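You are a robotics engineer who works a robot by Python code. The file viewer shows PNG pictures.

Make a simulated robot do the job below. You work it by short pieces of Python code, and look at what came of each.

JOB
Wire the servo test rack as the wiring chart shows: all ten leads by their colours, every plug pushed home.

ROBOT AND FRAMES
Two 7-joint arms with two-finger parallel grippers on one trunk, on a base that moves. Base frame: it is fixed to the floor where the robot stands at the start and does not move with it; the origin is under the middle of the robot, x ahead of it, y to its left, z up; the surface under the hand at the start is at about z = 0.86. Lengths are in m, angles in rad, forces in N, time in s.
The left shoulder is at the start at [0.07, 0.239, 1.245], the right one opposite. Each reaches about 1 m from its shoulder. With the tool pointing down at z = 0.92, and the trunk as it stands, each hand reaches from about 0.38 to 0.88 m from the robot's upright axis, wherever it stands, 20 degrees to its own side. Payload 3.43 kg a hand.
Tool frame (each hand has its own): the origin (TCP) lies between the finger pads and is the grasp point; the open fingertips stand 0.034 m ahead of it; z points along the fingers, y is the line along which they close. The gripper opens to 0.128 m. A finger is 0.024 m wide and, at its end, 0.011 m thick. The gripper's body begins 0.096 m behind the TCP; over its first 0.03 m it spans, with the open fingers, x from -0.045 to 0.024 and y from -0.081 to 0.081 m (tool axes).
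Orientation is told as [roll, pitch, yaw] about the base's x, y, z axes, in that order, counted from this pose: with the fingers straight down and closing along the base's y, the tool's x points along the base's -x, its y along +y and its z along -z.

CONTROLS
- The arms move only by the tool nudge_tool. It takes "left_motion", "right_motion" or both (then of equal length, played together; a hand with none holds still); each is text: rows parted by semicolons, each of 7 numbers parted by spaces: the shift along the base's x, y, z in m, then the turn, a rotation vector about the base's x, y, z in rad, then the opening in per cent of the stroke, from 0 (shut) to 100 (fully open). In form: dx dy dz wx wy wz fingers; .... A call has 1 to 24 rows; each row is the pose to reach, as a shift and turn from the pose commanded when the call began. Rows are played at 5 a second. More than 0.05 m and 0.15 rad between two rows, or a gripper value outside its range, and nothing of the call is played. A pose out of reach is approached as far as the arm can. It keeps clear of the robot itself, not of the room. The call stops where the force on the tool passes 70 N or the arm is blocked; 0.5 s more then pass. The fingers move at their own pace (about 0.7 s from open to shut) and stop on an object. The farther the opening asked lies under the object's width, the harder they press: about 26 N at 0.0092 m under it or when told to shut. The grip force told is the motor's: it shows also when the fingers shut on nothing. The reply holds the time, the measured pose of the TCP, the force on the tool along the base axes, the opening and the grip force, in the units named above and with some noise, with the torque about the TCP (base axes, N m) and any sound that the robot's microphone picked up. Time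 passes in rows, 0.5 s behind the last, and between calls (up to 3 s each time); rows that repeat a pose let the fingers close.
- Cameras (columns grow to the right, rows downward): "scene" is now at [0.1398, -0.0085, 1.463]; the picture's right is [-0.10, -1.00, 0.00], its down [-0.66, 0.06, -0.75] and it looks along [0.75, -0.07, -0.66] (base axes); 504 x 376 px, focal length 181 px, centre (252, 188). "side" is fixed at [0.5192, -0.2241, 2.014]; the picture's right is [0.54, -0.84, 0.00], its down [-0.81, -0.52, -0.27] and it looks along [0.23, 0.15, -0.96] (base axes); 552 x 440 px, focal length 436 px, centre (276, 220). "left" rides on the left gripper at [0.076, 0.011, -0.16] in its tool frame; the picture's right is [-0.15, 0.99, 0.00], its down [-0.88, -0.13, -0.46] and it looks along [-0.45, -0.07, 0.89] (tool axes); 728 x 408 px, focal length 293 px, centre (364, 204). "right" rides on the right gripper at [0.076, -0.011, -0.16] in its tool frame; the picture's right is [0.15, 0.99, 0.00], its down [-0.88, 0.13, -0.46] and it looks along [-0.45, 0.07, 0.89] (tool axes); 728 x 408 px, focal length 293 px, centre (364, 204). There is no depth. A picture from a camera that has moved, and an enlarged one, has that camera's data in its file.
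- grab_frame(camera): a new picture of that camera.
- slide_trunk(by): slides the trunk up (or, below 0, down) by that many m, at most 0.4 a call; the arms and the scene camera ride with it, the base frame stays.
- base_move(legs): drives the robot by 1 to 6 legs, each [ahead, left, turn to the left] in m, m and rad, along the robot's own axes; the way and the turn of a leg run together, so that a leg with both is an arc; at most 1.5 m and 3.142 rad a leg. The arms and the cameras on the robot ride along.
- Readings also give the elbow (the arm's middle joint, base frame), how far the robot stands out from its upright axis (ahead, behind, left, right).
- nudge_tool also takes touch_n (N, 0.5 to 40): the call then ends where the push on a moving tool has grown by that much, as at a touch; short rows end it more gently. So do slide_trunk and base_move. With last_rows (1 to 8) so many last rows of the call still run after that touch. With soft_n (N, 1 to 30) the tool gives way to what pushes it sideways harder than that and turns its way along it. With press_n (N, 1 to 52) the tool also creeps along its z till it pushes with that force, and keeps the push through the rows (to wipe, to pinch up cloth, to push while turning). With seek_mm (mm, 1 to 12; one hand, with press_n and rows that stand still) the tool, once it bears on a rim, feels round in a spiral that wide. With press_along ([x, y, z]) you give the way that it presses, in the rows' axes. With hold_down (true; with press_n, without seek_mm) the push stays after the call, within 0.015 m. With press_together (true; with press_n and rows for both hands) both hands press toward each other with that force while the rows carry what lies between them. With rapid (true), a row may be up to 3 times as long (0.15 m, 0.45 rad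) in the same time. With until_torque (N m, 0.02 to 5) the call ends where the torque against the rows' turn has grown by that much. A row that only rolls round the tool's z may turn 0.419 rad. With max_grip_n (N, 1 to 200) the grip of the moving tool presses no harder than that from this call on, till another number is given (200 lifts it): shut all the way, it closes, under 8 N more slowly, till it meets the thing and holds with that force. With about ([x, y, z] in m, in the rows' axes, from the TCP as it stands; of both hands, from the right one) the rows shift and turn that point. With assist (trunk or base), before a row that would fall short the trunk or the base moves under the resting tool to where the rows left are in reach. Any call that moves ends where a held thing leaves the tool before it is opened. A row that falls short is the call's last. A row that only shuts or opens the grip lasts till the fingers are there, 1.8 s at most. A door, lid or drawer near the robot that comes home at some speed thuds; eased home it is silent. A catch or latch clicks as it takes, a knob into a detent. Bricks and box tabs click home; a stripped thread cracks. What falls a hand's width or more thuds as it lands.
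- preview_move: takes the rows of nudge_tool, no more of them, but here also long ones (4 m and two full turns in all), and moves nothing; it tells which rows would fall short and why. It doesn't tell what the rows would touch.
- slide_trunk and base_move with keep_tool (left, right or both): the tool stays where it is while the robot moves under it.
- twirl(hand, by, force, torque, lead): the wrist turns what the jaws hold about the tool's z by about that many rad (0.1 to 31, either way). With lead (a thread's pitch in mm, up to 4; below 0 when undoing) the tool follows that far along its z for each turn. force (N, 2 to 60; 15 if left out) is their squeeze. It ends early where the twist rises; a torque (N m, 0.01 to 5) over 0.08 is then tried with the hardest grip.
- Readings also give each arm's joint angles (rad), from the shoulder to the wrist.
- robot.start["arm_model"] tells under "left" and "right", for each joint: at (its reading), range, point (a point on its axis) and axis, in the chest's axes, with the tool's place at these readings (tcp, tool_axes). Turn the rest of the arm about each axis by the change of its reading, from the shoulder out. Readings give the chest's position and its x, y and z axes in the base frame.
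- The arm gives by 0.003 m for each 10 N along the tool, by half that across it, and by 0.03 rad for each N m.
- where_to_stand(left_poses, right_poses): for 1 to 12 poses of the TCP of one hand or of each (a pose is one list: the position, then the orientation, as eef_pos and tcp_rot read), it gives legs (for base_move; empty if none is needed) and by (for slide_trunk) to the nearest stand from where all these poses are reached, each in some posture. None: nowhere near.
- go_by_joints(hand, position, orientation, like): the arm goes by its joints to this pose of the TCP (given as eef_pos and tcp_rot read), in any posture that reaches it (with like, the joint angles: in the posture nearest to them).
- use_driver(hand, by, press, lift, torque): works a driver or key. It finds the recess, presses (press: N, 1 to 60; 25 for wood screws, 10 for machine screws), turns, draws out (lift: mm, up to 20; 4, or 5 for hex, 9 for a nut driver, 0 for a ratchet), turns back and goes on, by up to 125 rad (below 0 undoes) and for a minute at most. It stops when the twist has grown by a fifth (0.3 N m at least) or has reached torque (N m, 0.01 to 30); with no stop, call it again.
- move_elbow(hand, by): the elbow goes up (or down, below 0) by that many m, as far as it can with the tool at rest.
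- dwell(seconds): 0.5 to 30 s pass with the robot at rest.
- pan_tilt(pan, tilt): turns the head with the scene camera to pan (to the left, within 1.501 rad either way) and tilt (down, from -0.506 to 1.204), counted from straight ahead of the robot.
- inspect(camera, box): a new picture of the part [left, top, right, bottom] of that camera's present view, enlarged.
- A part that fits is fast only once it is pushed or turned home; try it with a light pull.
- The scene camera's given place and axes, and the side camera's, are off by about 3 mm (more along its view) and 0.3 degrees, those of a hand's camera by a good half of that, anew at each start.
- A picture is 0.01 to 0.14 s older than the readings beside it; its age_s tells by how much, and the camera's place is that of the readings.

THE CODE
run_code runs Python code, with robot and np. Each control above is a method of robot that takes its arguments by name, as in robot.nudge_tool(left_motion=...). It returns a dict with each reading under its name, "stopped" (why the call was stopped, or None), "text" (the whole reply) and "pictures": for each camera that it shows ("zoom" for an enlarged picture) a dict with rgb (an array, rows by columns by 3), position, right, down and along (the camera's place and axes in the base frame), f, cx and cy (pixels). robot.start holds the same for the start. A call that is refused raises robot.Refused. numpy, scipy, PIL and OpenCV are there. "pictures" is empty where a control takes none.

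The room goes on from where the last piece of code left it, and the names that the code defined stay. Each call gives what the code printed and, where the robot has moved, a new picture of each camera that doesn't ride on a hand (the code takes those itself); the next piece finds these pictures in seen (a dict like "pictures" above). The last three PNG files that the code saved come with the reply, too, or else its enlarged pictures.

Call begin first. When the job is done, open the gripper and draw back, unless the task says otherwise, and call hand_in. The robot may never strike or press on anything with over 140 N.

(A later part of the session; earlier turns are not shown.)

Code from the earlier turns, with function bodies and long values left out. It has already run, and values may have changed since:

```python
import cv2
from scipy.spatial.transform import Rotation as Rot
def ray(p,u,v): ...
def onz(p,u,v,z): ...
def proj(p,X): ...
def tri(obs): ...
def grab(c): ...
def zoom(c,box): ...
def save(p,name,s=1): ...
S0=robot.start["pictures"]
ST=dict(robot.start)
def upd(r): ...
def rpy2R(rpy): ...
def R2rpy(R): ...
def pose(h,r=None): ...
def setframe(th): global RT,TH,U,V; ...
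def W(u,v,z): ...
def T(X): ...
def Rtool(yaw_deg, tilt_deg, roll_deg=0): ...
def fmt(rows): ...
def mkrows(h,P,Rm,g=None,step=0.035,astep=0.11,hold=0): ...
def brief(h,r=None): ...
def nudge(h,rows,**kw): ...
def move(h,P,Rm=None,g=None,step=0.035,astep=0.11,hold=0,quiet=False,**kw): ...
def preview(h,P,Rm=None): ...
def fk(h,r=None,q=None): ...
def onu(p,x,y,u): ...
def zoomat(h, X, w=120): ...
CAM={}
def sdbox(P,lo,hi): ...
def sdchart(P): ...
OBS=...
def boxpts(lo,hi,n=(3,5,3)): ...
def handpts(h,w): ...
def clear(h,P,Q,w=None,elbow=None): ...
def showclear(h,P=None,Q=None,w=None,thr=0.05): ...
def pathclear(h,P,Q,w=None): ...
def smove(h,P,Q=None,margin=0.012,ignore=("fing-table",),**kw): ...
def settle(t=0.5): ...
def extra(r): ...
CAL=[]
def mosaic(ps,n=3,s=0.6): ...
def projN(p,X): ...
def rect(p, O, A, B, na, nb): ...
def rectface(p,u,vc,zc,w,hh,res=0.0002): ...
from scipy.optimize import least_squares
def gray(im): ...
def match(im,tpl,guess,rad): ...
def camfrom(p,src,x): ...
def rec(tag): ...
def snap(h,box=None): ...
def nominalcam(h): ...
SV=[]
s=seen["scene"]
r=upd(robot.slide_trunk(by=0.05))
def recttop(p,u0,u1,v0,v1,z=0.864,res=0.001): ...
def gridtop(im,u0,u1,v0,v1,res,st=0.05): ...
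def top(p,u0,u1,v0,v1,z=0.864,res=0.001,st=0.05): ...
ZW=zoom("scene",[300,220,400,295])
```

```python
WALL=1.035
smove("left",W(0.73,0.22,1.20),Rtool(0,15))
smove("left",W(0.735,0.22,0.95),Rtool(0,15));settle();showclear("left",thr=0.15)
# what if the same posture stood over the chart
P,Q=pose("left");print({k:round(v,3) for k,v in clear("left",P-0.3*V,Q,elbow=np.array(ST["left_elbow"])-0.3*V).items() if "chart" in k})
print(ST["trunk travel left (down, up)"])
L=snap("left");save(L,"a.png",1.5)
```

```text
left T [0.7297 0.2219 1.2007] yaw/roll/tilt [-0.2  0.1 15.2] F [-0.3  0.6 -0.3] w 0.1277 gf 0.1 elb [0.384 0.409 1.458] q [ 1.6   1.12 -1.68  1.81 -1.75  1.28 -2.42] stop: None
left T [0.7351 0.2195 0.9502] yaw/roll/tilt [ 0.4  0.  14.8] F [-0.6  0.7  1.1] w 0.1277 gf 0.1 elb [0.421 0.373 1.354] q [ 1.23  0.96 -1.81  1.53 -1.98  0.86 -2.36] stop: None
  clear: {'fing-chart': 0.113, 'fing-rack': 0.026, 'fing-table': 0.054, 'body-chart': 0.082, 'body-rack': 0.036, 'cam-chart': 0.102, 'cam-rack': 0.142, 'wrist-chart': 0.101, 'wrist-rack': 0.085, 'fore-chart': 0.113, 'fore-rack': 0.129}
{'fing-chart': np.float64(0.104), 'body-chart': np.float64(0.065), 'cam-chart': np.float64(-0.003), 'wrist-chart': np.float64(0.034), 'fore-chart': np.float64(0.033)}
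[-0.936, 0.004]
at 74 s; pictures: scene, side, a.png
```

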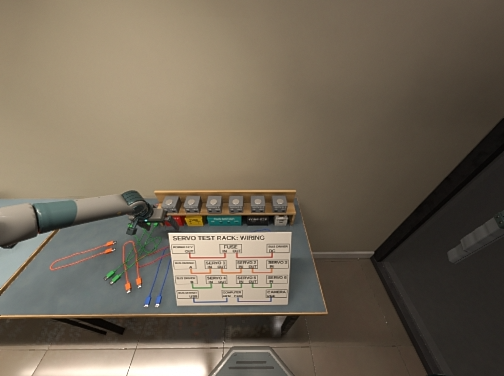

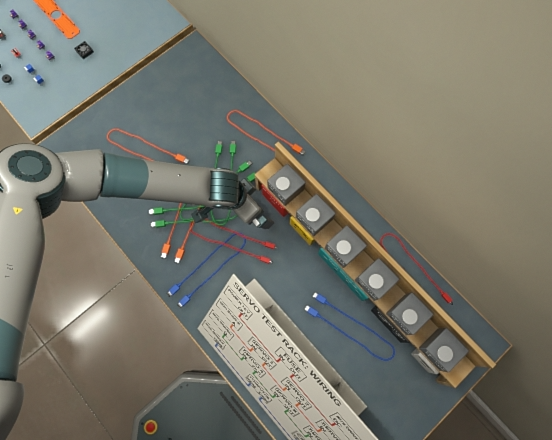

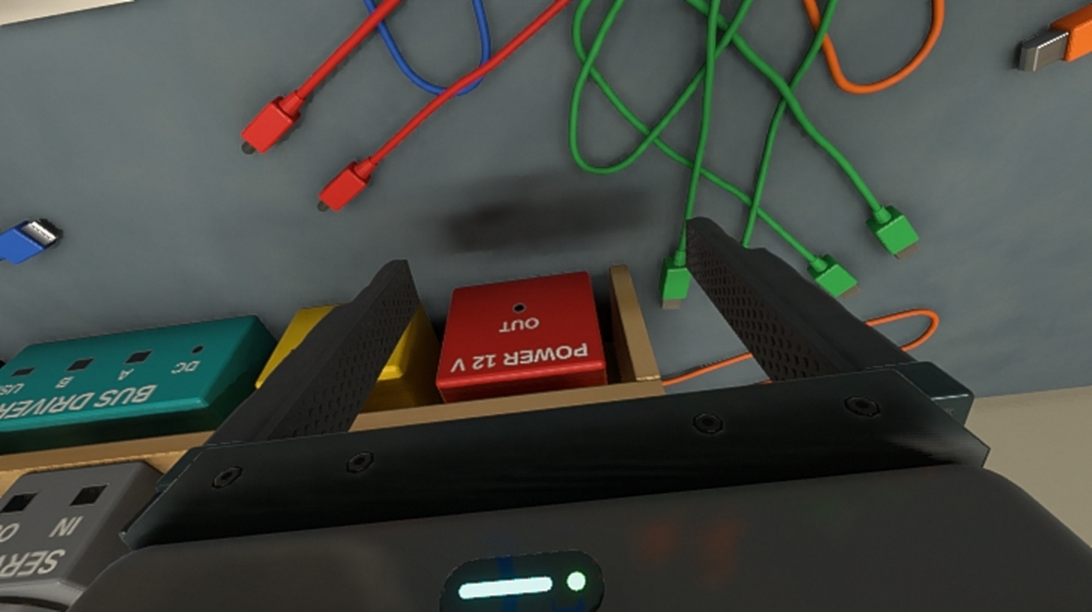

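```python
smove("left",W(0.70,0.25,1.15),Rtool(0,10))
smove("left",W(0.66,0.36,1.22),Rtool(0,10));settle()
q=np.array(ST["left_joint angles"]);like=q.copy();like[4]+=np.pi;like[5]*=-1;like[6]+=np.pi
print(like)
try:
    r=upd(robot.go_by_joints(hand="left",position=list(W(0.66,0.36,1.22)),orientation=list(R2rpy(Rtool(0,10))),like=list(like)));print(r["text"])
except robot.Refused as e: print("refused",e)
brief("left")
```

```text
left T [0.6983 0.2484 1.1497] yaw/roll/tilt [ 0.  -0.1 10.1] F [0.  0.3 0.3] w 0.1277 gf 0.0 elb [0.369 0.419 1.444] q [ 1.5   1.17 -1.69  1.79 -1.74  1.26 -2.48] stop: None
left T [0.6608 0.3603 1.2212] yaw/roll/tilt [-0.1 -0.1 10. ] F [-0.9  0.4 -0.2] w 0.1277 gf 0.1 elb [0.291 0.453 1.46 ] q [ 1.58  1.36 -1.6   1.72 -1.63  1.39 -2.77] stop: None
[ 1.585   1.363  -1.599   1.726   1.5096 -1.388   0.3696]
t: 84.9
left_eef_pos: [0.7335, 0.1711, 1.2195]
left_tcp_rot: [-0.001, -0.174, -0.268]
left_wrist_force: [0.0, 0.6, 0.7]
left_wrist_torque: [-0.02, -0.01, 0.0]
left_gripper_width: 0.1277
left_grasp_force: 0.0
left_joint angles: [1.564, 1.363, -1.569, 1.728, 1.504, -1.401, 0.374]
left_elbow: [0.3971, 0.3575, 1.4572]
right_eef_pos: [0.1798, -0.7544, 1.3323]
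right_tcp_rot: [-0.003, 0.001, -0.795]
right_wrist_force: [-0.1, 0.6, -0.5]
right_wrist_torque: [-0.01, 0.03, 0.04]
right_gripper_width: 0.1282
right_grasp_force: 0.1
right_joint angles: [1.522, 1.78, -1.108, 2.449, -1.241, 1.826, -1.908]
right_elbow: [-0.1307, -0.8636, 1.4755]
trunk travel left (down, up): [-0.936, 0.004]
robot x, y, heading: [0.04, -0.2171, -0.27]
stands out: [0.587, 0.299, 0.72, 0.742]
chest position: [0.0436, -0.2194, 1.4568]
chest axes: [[0.963, -0.2693, -0.002], [0.2693, 0.9631, -0.0001], [0.002, -0.0004, 1.0]]
head pan, tilt: [0.0, 0.75]
left T [0.6611 0.3609 1.2195] yaw/roll/tilt [ 0.1 -0.1 10. ] F [-0.2  0.6  0.7] w 0.1277 gf 0.0 elb [0.287 0.451 1.457] q [ 1.56  1.36 -1.57  1.73  1.5  -1.4   0.37] stop: None
at 85 s; pictures: scene, side
```

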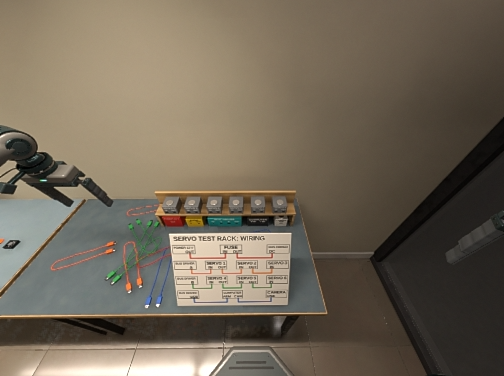

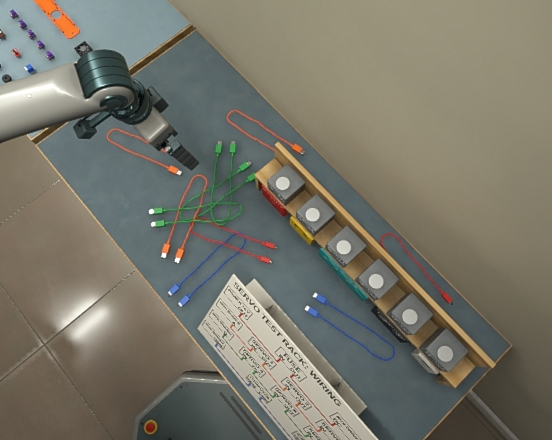

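```python
smove("left",W(0.66,0.24,1.04),Rtool(-90,30));settle()
C1=snap("left");save(np.ascontiguousarray(C1["rgb"][::-1,::-1]),"a.png",1.5)
s=snap("scene");P,Q=pose("left");x,y=proj(s,P-0.13*Q[:,2])
Z=zoom("scene",[x-56,y-42,x+56,y+42]);im=cv2.resize(Z["rgb"],None,fx=2,fy=2,interpolation=cv2.INTER_CUBIC)
for k,(pts,rad) in handpts("left",0.128).items():
    for pt in pts:
        X=P+Q@pt;a=proj(Z,X)*2;rr=rad*Z["f"]*2/((X-Z["position"])@Z["along"])
        cv2.circle(im,(int(a[0]),int(a[1])),max(1,int(rr)),(255,255,0),1)
save(im,"b.png")
```

```text
left T [0.658  0.2399 1.0414] yaw/roll/tilt [-90.2   0.2  30. ] F [-0.3  0.4  0.2] w 0.1277 gf 0.0 elb [0.349 0.422 1.372] q [ 1.12  1.17 -1.52  1.45  2.   -1.1  -1.51] stop: None
at 90 s; pictures: scene, side, a.png, b.png
```

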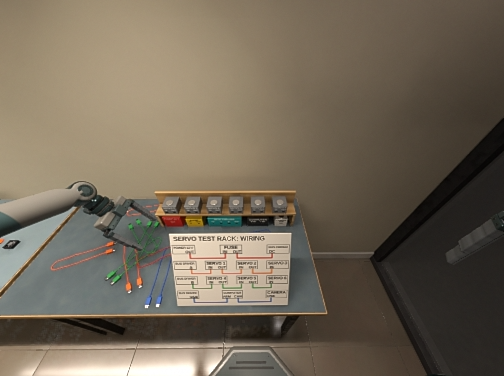

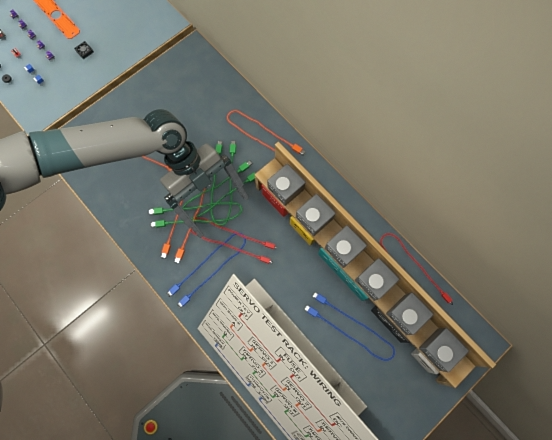

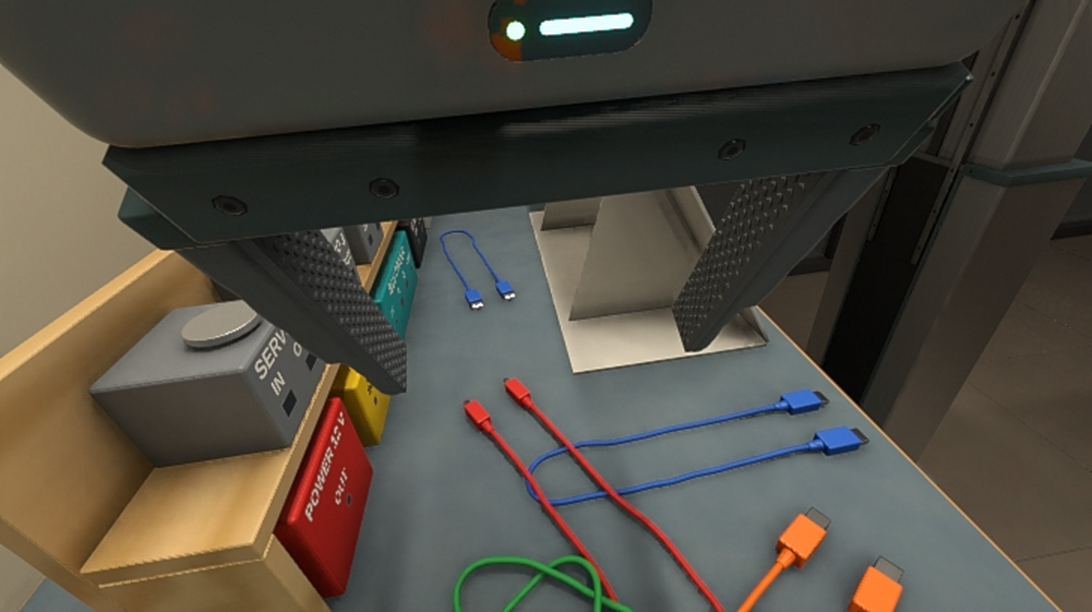

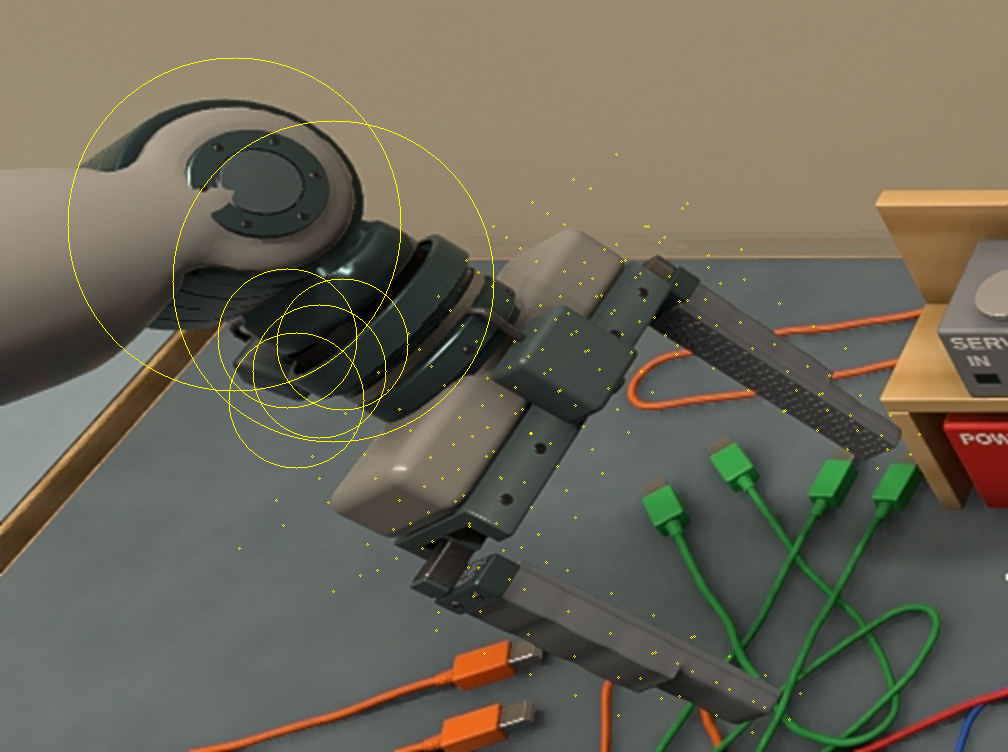

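```python
a=T(onz(C1,348.7,194,0.864));o,d=ray(C1,328,276);b=T(o+d*(a[1]-o@V)/(d@V));print(a,b)
print("foot",T(onz(C1,728-575/1.5,408-372/1.5,0.863)),T(onz(C1,728-768/1.5,408-343/1.5,0.863)))
smove("left",W(0.68,0.24,1.06),Rtool(-90,60));settle()
C2=snap("left");save(np.ascontiguousarray(C2["rgb"][::-1,::-1]),"a.png",1.5)
smove("left",W(0.60,0.22,1.14),Rtool(-90,50));settle()
C3=snap("left");save(np.ascontiguousarray(C3["rgb"][::-1,::-1]),"b.png",1.5)
```

```text
[ 0.6151 -0.0034  0.864 ] [ 0.5794 -0.0034  0.9983]
foot [0.6238 0.0779 0.863 ] [0.4337 0.0769 0.863 ]
left T [0.6822 0.2407 1.0593] yaw/roll/tilt [-90.    0.   60.3] F [ 0.4 -0.2 -0.9] w 0.1277 gf 0.0 elb [0.375 0.39  1.32 ] q [ 0.96  1.03 -1.34  0.97  2.55 -1.43 -1.98] stop: None
left T [0.5995 0.2196 1.1403] yaw/roll/tilt [-89.6  -0.1  49.6] F [-0.8  0.3  0.2] w 0.1277 gf 0.0 elb [0.278 0.453 1.399] q [ 1.01  1.36 -1.33  1.61  2.36 -1.18 -1.64] stop: None
at 94 s; pictures: scene, side, a.png, b.png
```

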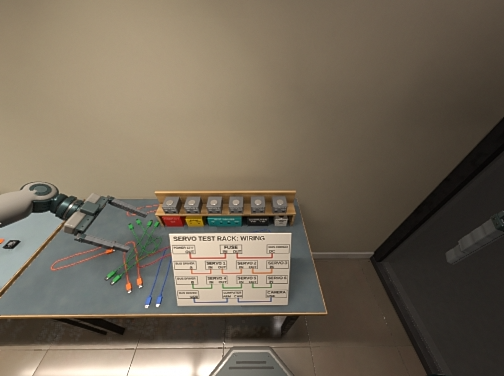

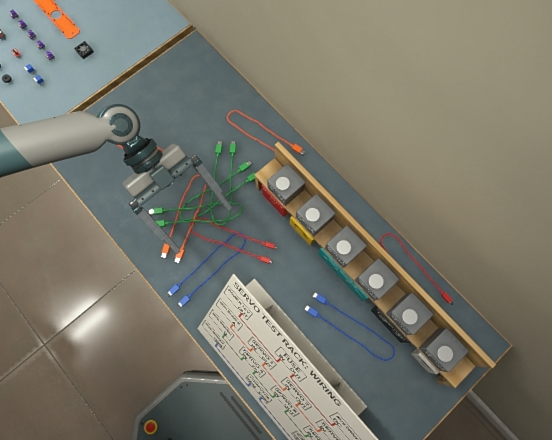

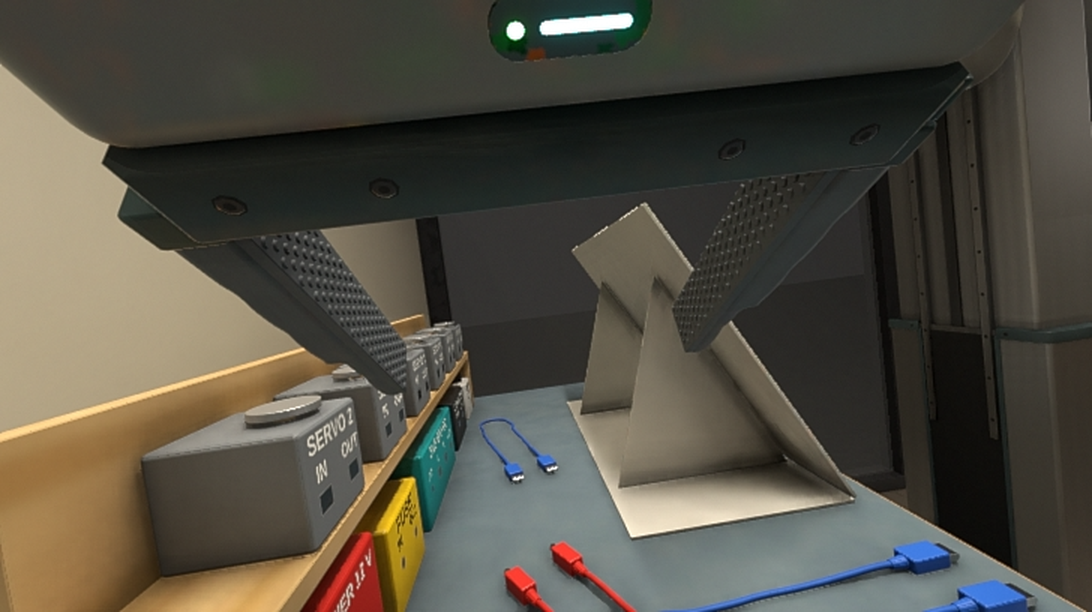

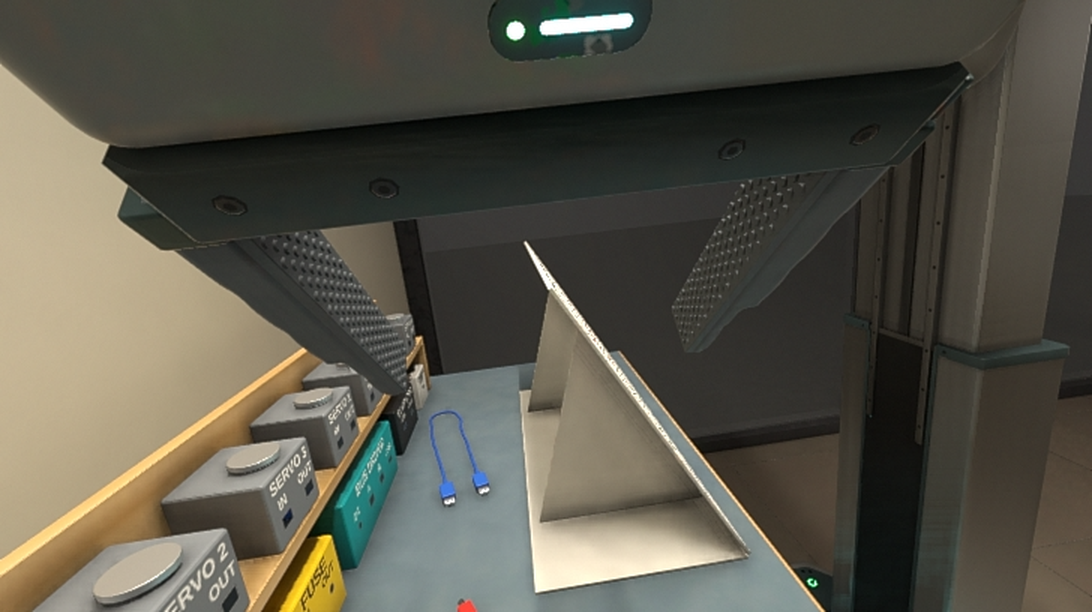

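```python
def uf(x,y): return 728-x/1.5,408-y/1.5
def onv(p,x,y,v):
    o,d=ray(p,x,y); return T(o+d*(v-o@V)/(d@V))
print("top L",onv(C2,*uf(645,203),0.078),"top R",onv(C2,*uf(572,250),-0.342),"prop top",onv(C2,*uf(655,277),-0.004),"prop2 foot",T(onz(C2,*uf(580,414),0.863)),"foot R",T(onz(C2,*uf(567,401),0.863)))
def sdprism(P,poly,v0,v1):
    tr=np.array(poly);n=len(tr)
    Q=P[:,[0,2]];d=np.full(len(P),1e9);ins=np.ones(len(P),bool)
    for i in range(n):
        a=tr[i];b=tr[(i+1)%n];e=b-a
        t=np.clip((Q-a)@e/(e@e),0,1);d=np.minimum(d,np.linalg.norm(Q-a-t[:,None]*e,axis=1))
        ins&=(e[0]*(Q[:,1]-a[1])-e[1]*(Q[:,0]-a[0]))>=0
    d=np.where(ins,-d,d);dv=np.maximum(v0-P[:,1],P[:,1]-v1)
    q=np.stack([d,dv],1);return np.linalg.norm(np.maximum(q,0),axis=1)+np.minimum(q.max(1),0)
def sdchart(P):
    return np.minimum.reduce([sdprism(P,[[0.425,0.86],[0.44,0.86],[0.589,1.128],[0.581,1.134]],-0.346,0.082),
      sdprism(P,[[0.44,0.86],[0.618,0.86],[0.56,1.085]],-0.012,0.004),sdprism(P,[[0.44,0.86],[0.618,0.86],[0.56,1.085]],-0.268,-0.248),
      sdbox(P,[0.43,-0.346,0.85],[0.626,0.082,0.864])])
OBS["chart"]=sdchart
def handpts(h,w):
    s=1 if h=="left" else -1
    return {"fing":(np.vstack([boxpts([-.012,k*w/2,0.034],[.012,k*(w/2+.012),-0.02],(2,2,4)) for k in(1,-1)]+[boxpts([-.013,k*w/2,-0.02],[.013,k*(w/2+.024),-0.096],(2,2,5)) for k in(1,-1)]),0),
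     "body":(np.vstack([boxpts([-.024,-.081,-.126],[.024,.081,-.096],(3,9,2)),boxpts([-.045,-.022,-.135],[0,.022,-.096],(2,3,3)),boxpts([-.03,-.081,-.16],[.03,.081,-.126],(3,9,2))]),0),
     "cam":(np.array([[.08,.011*s,-.168],[.08,.011*s+.012,-.168],[.08,.011*s-.012,-.168],[.05,0,-.19]]),0.025),
     "wrist":(np.array([[0,0,-.19],[0,0,-.236]]),0.058)}
smove("left",W(0.66,0.24,1.16),Rtool(-45,25))
smove("left",W(0.745,0.22,1.08),Rtool(0,12))
smove("left",W(0.745,0.20,0.965),Rtool(0,12),g=70)
LO=[]
for v in (0.197,0.09,-0.01,-0.09,-0.225,-0.345):
    smove("left",W(0.745,v,0.965),Rtool(0,12),quiet=True);settle();showclear("left",thr=0.04)
    LO.append((v,zoomat("left",W(0.79,v,0.895),170)))
    if v==-0.01: save(snap("side"),"b.png")
brief("left")
save(mosaic([s[1] for s in LO],2,0.8),"a.png")
```

```text
top L [0.5843 0.078  1.1246] top R [ 0.586  -0.342   1.1246] prop top [ 0.5564 -0.004   1.0652] prop2 foot [ 0.6171 -0.2598  0.863 ] foot R [ 0.6274 -0.3452  0.863 ]
left T [0.6596 0.24   1.1592] yaw/roll/tilt [-45.2   0.   25.2] F [ 0.4 -0.5 -0.3] w 0.1277 gf 0.1 elb [0.285 0.45  1.424] q [ 1.21  1.37 -1.38  1.9   1.57 -1.01 -0.3 ] stop: None
left T [0.7454 0.2189 1.0801] yaw/roll/tilt [-0.1  0.1 12.1] F [-0.   0.5  0.1] w 0.1277 gf 0.1 elb [0.408 0.387 1.376] q [ 1.23  1.03 -1.47  1.65  1.25 -1.23  0.66] stop: None
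left T [0.744  0.2001 0.9656] yaw/roll/tilt [-0.1  0.1 11.7] F [-0.6 -0.2 -0.6] w 0.0899 gf 0.1 elb [0.424 0.36  1.323] q [ 1.09  0.92 -1.53  1.5   1.15 -1.05  0.69] stop: None
  clear: {'fing-rack': 0.017, 'body-rack': 0.034}
  clear: {'fing-rack': 0.019, 'body-rack': 0.034, 'cam-chart': 0.021}
  clear: {'fing-rack': 0.017, 'body-rack': 0.034, 'cam-chart': 0.02}
  clear: {'fing-rack': 0.018, 'body-rack': 0.036, 'cam-chart': 0.019}
  clear: {'fing-rack': 0.018, 'body-rack': 0.031, 'cam-chart': 0.022}
  clear: {'fing-rack': 0.018, 'body-rack': 0.035, 'cam-chart': 0.02}
left T [ 0.7454 -0.3437  0.9668] yaw/roll/tilt [-0.  0. 12.] F [0.5 0.5 0.1] w 0.0899 gf 0.0 elb [ 0.55  -0.04   1.265] q [ 1.11 -0.11 -1.57  1.06  0.94 -1.33  1.25] stop: None
at 112 s; pictures: scene, side, b.png, a.png
```

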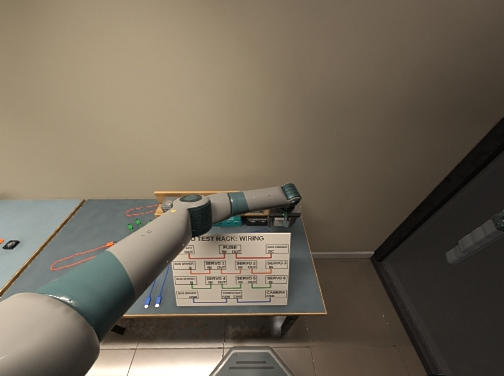

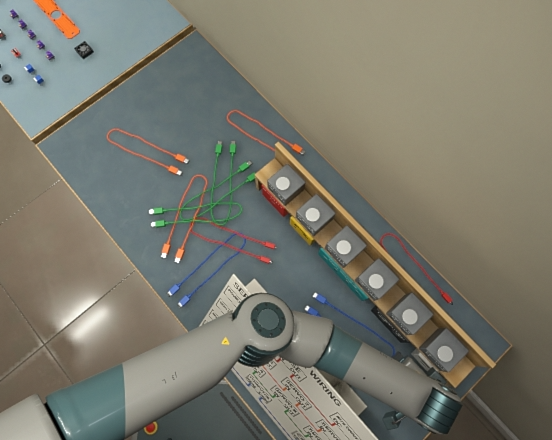

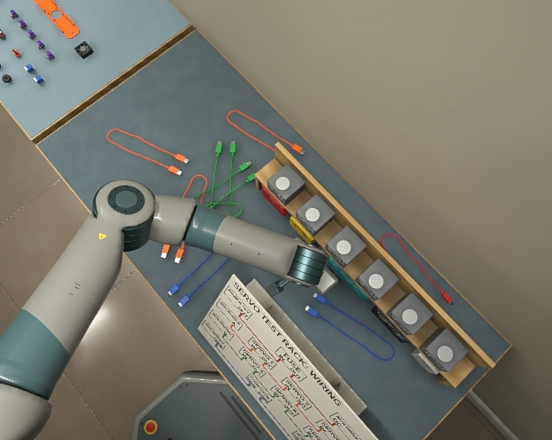

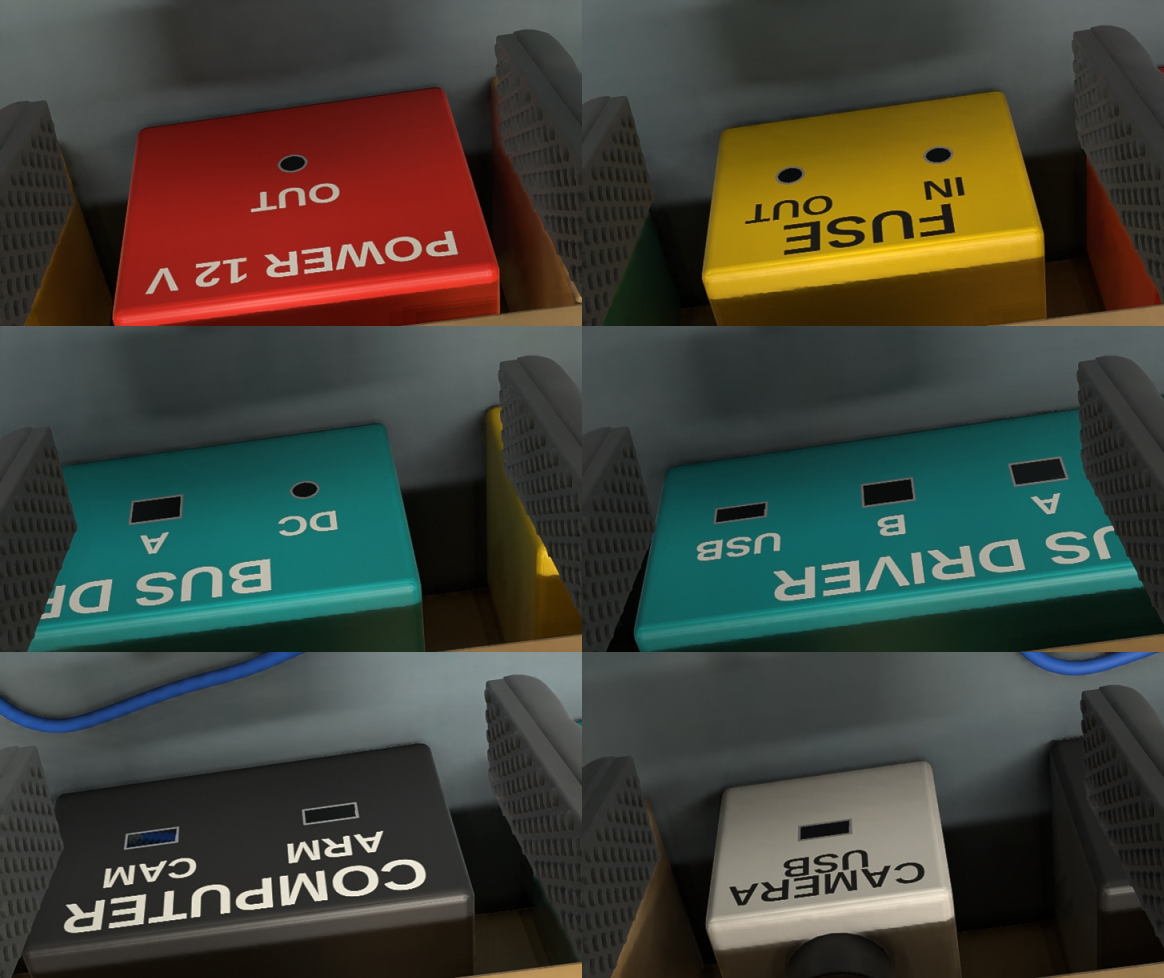

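```python
UP=[]
smove("left",W(0.76,-0.345,1.04),Rtool(0,12),quiet=True,margin=0.004) if False else None
smove("left",W(0.755,-0.335,1.0),Rtool(0,10),quiet=True,margin=0.005)
for v in (-0.335,-0.23,-0.126,-0.022,0.082,0.186):
    smove("left",W(0.755,v,1.06),Rtool(0,10),quiet=True,margin=0.008);settle();showclear("left",thr=0.025)
    UP.append((v,zoomat("left",W(0.795,v,0.99),170),zoomat("left",W(0.79,v,0.895),170)))
brief("left")
save(mosaic([s[1] for s in UP],2,0.8),"a.png")
save(mosaic([rectface(s[1],0.792,s[0],0.895,0.1,0.06) for s in LO]+[rectface(s[1],0.795,s[0],0.99,0.1,0.06) for s in UP],3,0.85),"b.png")
```

```text
clear: {'fing-rack': 0.015}
  clear: {'fing-rack': 0.015}
  clear: {'fing-rack': 0.016}
  clear: {'fing-rack': 0.016}
  clear: {'fing-rack': 0.015}
  clear: {'fing-rack': 0.014}
left T [0.7563 0.1865 1.0611] yaw/roll/tilt [-0.2 -0.1 10. ] F [ 0.3 -1.1 -0.3] w 0.0899 gf 0.1 elb [0.429 0.369 1.351] q [ 1.18  0.94 -1.42  1.6   1.23 -1.27  0.68] stop: None
at 125 s; pictures: scene, side, a.png, b.png
```

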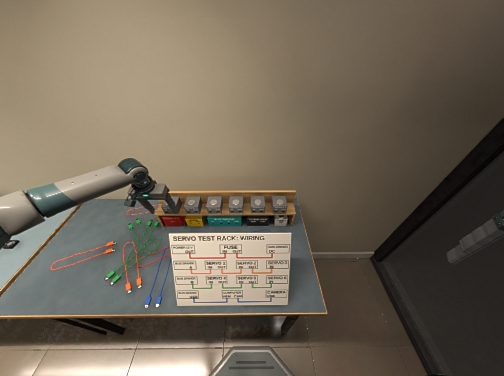

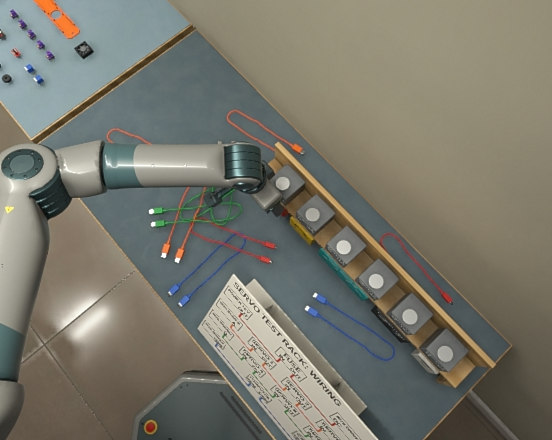

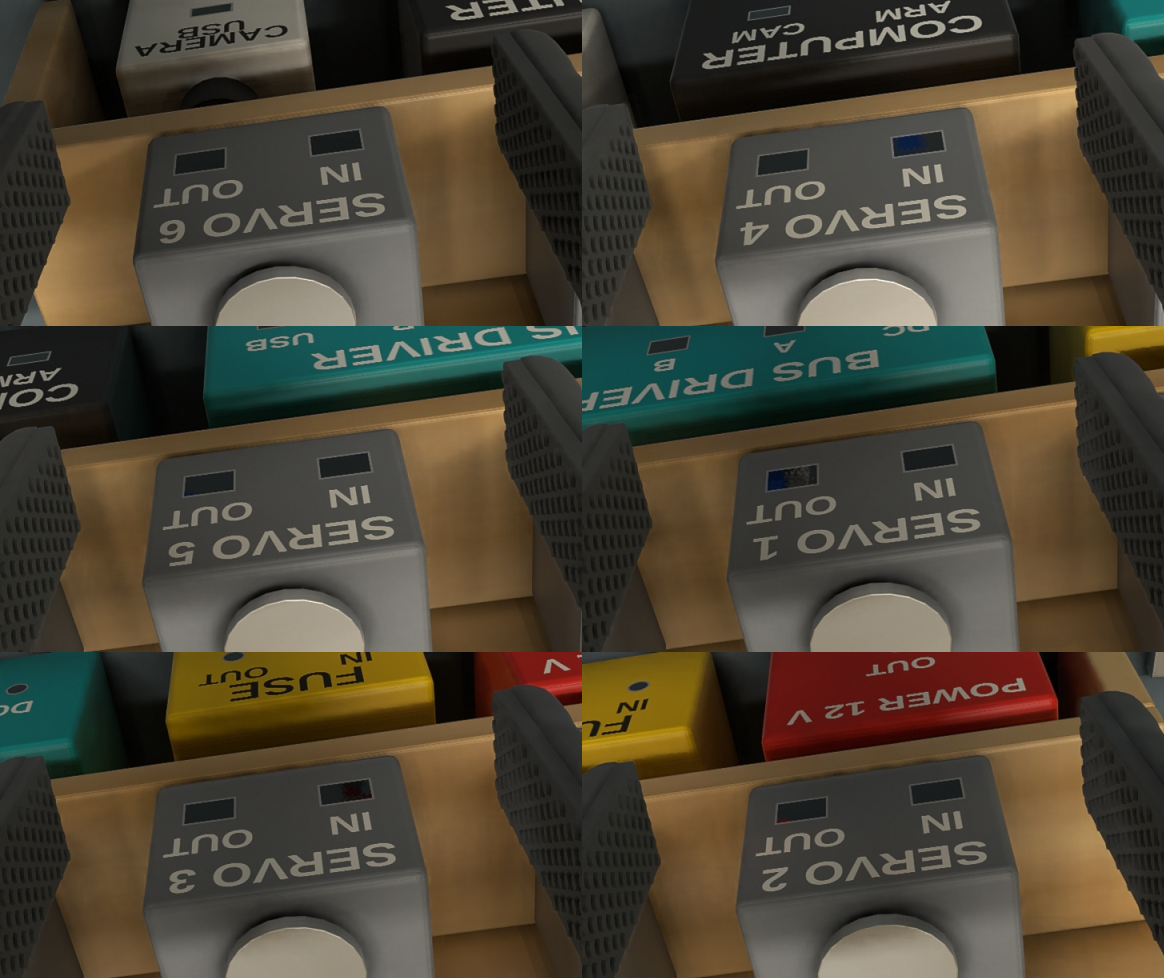

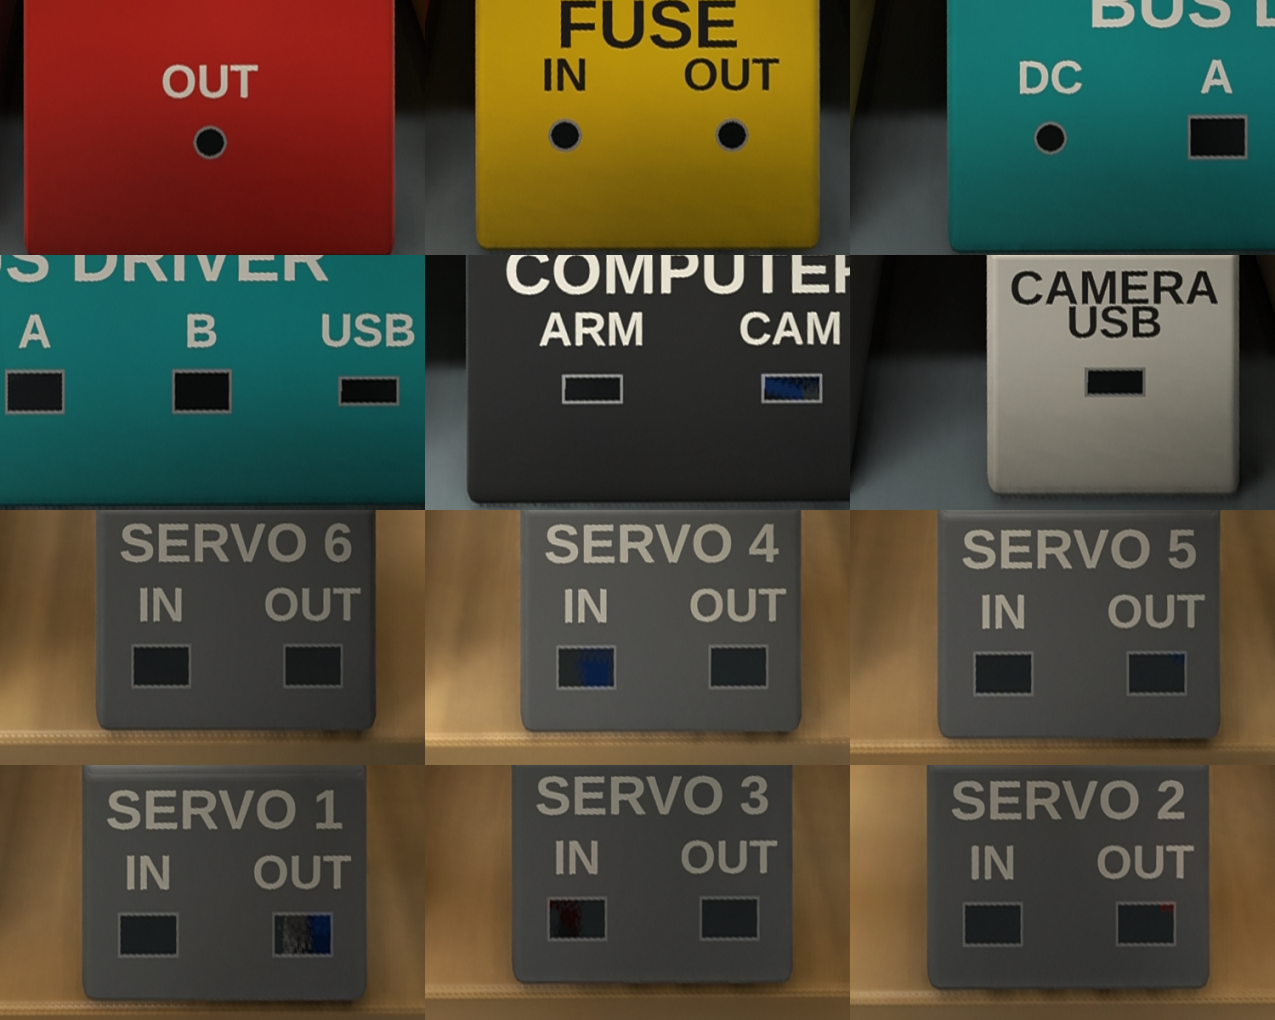

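```python
PORT={"PWR":("dc",.1975,.892),"FIN":("dc",.107,.892),"FOUT":("dc",.068,.892),"DC":("dc",-.007,.892),"A":("sv",-.047,.892),"B":("sv",-.087,.892),"USB":("usb",-.127,.892),"ARM":("usb",-.214,.892),"CAM":("usb",-.261,.892),"CUSB":("usb",-.357,.892)}
for n,vc in zip("231546",(.1875,.082,-.025,-.129,-.233,-.341)):
    PORT["S%sI"%n]=("sv",vc+.018,.982);PORT["S%sO"%n]=("sv",vc-.018,.982)
def ptemplate(kind,res=0.0001):
    x,y=np.meshgrid(np.arange(-90,91)*res*1000,np.arange(-70,71)*res*1000)
    if kind=="dc": d=np.hypot(x,y)-3.15
    else: d=np.maximum(abs(x)-6.35,abs(y)-(4.35 if kind=="sv" else 2.65))
    fr=((d>0.1)&(d<0.6)).astype(np.float32);inn=((d>-0.7)&(d<-0.15)).astype(np.float32)
    return fr,inn,d
def findport(p,kind,u,v,z,rad=0.007,mask=None):
    res=0.0001;w=0.0181+2*rad;hh=0.0141+2*rad
    xy=projN(p,np.array([W(u,v+a*0.012,z+b*0.009) for a in(-1,1) for b in(-1,1)]))
    H,Wd=p["rgb"].shape[:2]
    if (xy<0).any() or (xy[:,0]>Wd).any() or (xy[:,1]>H).any(): return None
    im=rectface(p,u,v,z,w,hh,res).astype(np.float32);g=im.min(2)
    fr,inn,d=ptemplate(kind)
    k=fr/fr.sum()-inn/inn.sum()
    m=cv2.matchTemplate(g,k.astype(np.float32),cv2.TM_CCORR);j,i=np.unravel_index(m.argmax(),m.shape)
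    vv=v+w/2-(i+90)*res;zz=z+hh/2-(j+70)*res
    return dict(v=vv,z=zz,s=float(m.max()),xy=projN(p,W(u,vv,zz)),im=im,ij=(i+90,j+70))
def avgcam(p):
    if "raw" in p: return p
    p=dict(p);h=p["hand"];P,Q=p["tool"];Rc=Rot.from_matrix([np.stack([p["right"],p["down"],p["along"]],1),Q@CAM[h]["R"]]).mean().as_matrix()
    p["position"]=0.5*(p["position"]+P+Q@CAM[h]["t"]);p["right"],p["down"],p["along"]=Rc.T;p["raw"]=1;return p
IM=[avgcam(p) for p in CAL]+[s[1] for s in SV]+[s[1] for s in LO]+[s[1] for s in UP]+[s[2] for s in UP]
OB=[];tiles=[]
for k,p in enumerate(IM):
    for n,(kind,v,z) in PORT.items():
        f=findport(p,kind,0.792 if z<0.95 else 0.795,v,z)
        if f and f["s"]>22:
            OB.append((k,n,f["xy"],f["s"]));t=f["im"].astype(np.uint8)[:270,:310].copy();cv2.drawMarker(t,f["ij"],(0,255,0),0,30,2);cv2.putText(t,"%d %s %d"%(k,n,f["s"]),(4,30),0,1,(255,255,255),2);tiles.append(t)
print(len(OB));save(mosaic(tiles,11,0.38),"a.png")
```

```text
80
at 125 s; pictures: a.png
```

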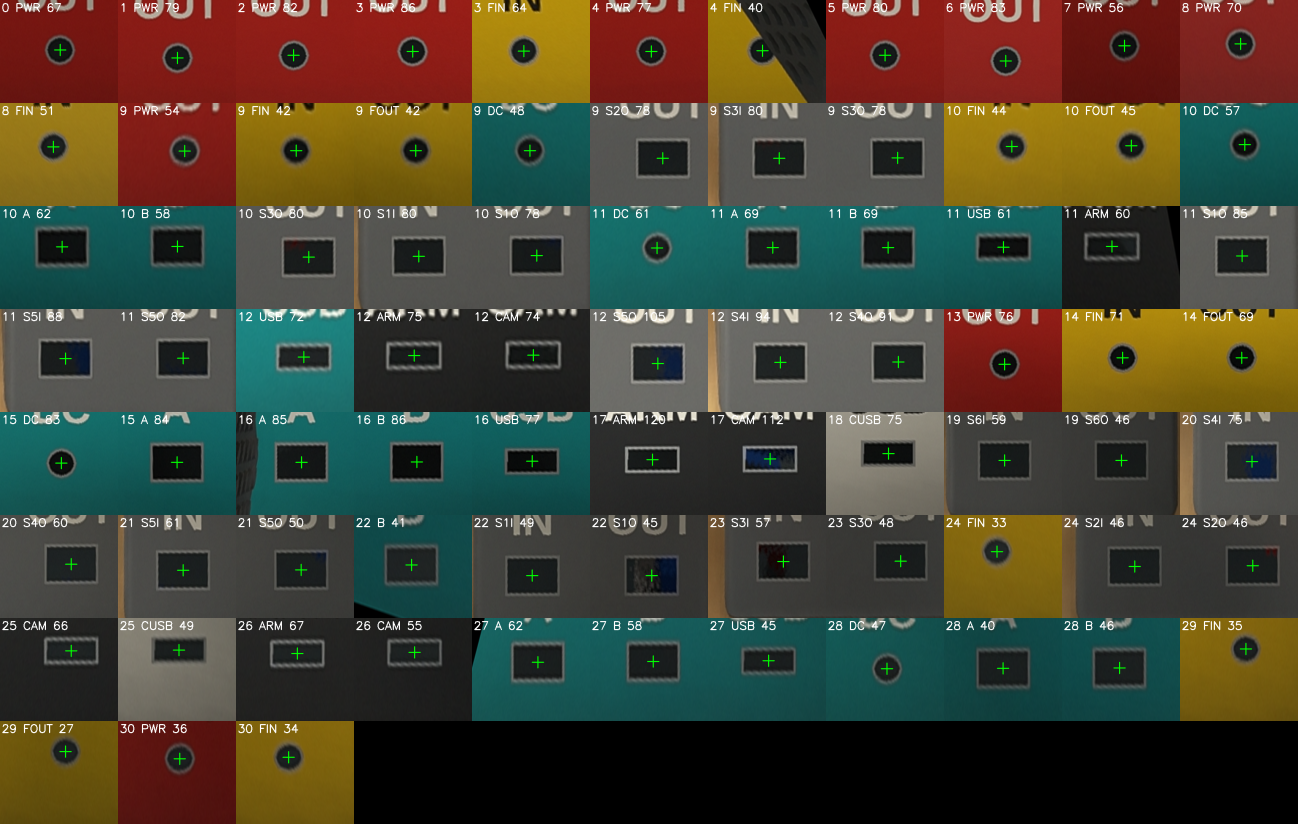

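```python
names=list(PORT);nI=len(IM)
def adj(p,x,e=None):
    Rc=np.stack([p["right"],p["down"],p["along"]],1);c=np.array(p["position"])
    c=c+Rc@x[:3];Rc=Rc@Rot.from_rotvec(x[3:6]).as_matrix()
    if e is not None: c=c+e[:3];Rc=Rot.from_rotvec(e[3:]).as_matrix()@Rc
    o=dict(p);o.update(position=c,right=Rc[:,0],down=Rc[:,1],along=Rc[:,2]);return o
def unpack(x):
    m=x[:6];ul,uu,zl,zu,dth=x[6:11];vs=x[11:11+len(names)];E=x[11+len(names):].reshape(-1,6)
    X={n:W((ul if PORT[n][2]<0.95 else uu)-dth*(v+0.09),v,zl if PORT[n][2]<0.95 else zu) for n,v in zip(names,vs)}
    return m,X,E
def resf(x):
    m,X,E=unpack(x);cs=[adj(p,m,e) for p,e in zip(IM,E)];o=[]
    for k,n,xy,s in OB:
        c=cs[k];o+=list((projN(c,X[n])-xy)/c["f"]*np.linalg.norm(X[n]-c["position"])/0.00008)
    return np.r_[o,m[:3]/0.0018,m[3:]/0.003,(E[:,:3]/0.0006).ravel(),(E[:,3:]/0.0016).ravel()]
x0=np.r_[np.zeros(6),0.792,0.795,0.892,0.982,0,[PORT[n][1] for n in names],np.zeros(6*nI)]
s=least_squares(resf,x0,x_scale=0.001,max_nfev=8)
m,PX,E=unpack(s.x);cov=np.sqrt(np.diag(np.linalg.inv(s.jac.T@s.jac)))
print("rms",np.sqrt(np.mean(s.fun[:2*len(OB)]**2)),"E",E.std(0)*1000)
print("mount",m[:3]*1000,np.degrees(m[3:]),"+-",cov[:6]*1000);print(s.x[6:11],"+-",cov[6:11])
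for n in names: print(n,T(PX[n]))
```

```text
rms 0.20478534684463565 E [0.2496 0.3751 0.2209 0.6999 0.5976 0.4824]
mount [-0.9007 -0.353  -0.8897] [ 0.0205  0.0556 -0.0002] +- [1.1405 1.1093 0.9044 1.792  1.2891 0.8543]
[0.794  0.7941 0.8897 0.9827 0.0018] +- [0.0009 0.0008 0.0011 0.0011 0.0009]
PWR [0.7935 0.1968 0.8897]
FIN [0.7936 0.1068 0.8897]
FOUT [0.7937 0.0668 0.8897]
DC [ 0.7939 -0.0082  0.8897]
A [ 0.7939 -0.0482  0.8897]
B [ 0.794  -0.0882  0.8897]
USB [ 0.7941 -0.1282  0.8897]
ARM [ 0.7942 -0.2143  0.8897]
CAM [ 0.7943 -0.2623  0.8897]
CUSB [ 0.7945 -0.3581  0.8897]
S2I [0.7936 0.2019 0.9827]
S2O [0.7936 0.1659 0.9827]
S3I [0.7937 0.0969 0.9827]
S3O [0.7938 0.0609 0.9827]
S1I [ 0.7939 -0.008   0.9827]
S1O [ 0.794  -0.0441  0.9827]
S5I [ 0.7941 -0.1132  0.9827]
S5O [ 0.7942 -0.1492  0.9827]
S4I [ 0.7943 -0.2183  0.9827]
S4O [ 0.7944 -0.2542  0.9827]
S6I [ 0.7945 -0.3234  0.9827]
S6O [ 0.7946 -0.3592  0.9827]
at 125 s; pictures: none, as the robot has not moved
```

```python
MOUNT={"left":m.copy(),"right":np.zeros(6)}
PORTX={n:PX[n].copy() for n in names}
_snap0=snap
def snap(h,box=None):
    p=_snap0(h,box)
    return adj(p,MOUNT[h]) if h in MOUNT else p
OBS["rack"]=lambda P:np.minimum.reduce([sdbox(P,[0.793,-0.43,0.86],[0.885,0.275,0.97]),sdbox(P,[0.793,-0.378,0.96],[0.86,0.219,1.036]),sdbox(P,[0.868,-0.43,0.86],[0.885,0.275,1.056])])
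GOFF=0.028
def tcp_for(G,Q): return np.array(G)-GOFF*Q[:,2]
smove("left",W(0.70,0.18,1.06),Rtool(-30,15),g=50)
Q=Rtool(-65,17);smove("left",tcp_for(W(0.695,0.12,0.905),Q),Q);settle();showclear("left")
P1=zoomat("left",W(0.70,0.11,0.866),150)
Q=Rtool(0,25);smove("left",tcp_for(W(0.70,0.135,0.93),Rtool(-30,17)),Rtool(-30,17),quiet=True);smove("left",tcp_for(W(0.715,0.15,0.91),Rtool(5,20)),Rtool(5,20));settle();showclear("left")
P2=zoomat("left",W(0.70,0.11,0.866),150)
save(P1,"a.png",1.5);save(P2,"b.png",1.5)
save(np.hstack([top(p,0.66,0.74,0.07,0.15,0.872,0.000125,0.01) for p in(P1,P2)]),"c.png")
```

```text
left T [0.7006 0.1794 1.0593] yaw/roll/tilt [-29.9  -0.4  15. ] F [-0.1 -0.8  0.5] w 0.0641 gf 0.1 elb [0.379 0.404 1.365] q [ 1.14  1.09 -1.44  1.8   1.27 -1.11  0.21] stop: None
left T [0.6896 0.1293 0.9318] yaw/roll/tilt [-64.8   0.2  17.2] F [-0.7  0.5 -0.2] w 0.0641 gf 0.1 elb [0.406 0.366 1.304] q [ 0.99  0.94 -1.53  1.57  1.36 -0.88 -0.51] stop: None
  clear: {'fing-chart': 0.049, 'fing-rack': 0.049, 'fing-table': 0.036, 'body-chart': 0.044, 'body-rack': 0.032}
left T [0.7046 0.1496 0.9354] yaw/roll/tilt [ 4.8  0.  20.2] F [-0.3  0.2 -1.6] w 0.0641 gf 0.0 elb [0.392 0.361 1.272] q [ 0.85  0.92 -1.36  1.73  0.76 -1.08  1.05] stop: None
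  fore-chart 0.026
  clear: {'fing-table': 0.039, 'cam-chart': 0.033, 'wrist-chart': 0.017, 'fore-chart': 0.025}
at 134 s; pictures: scene, side, a.png, b.png, c.png
```

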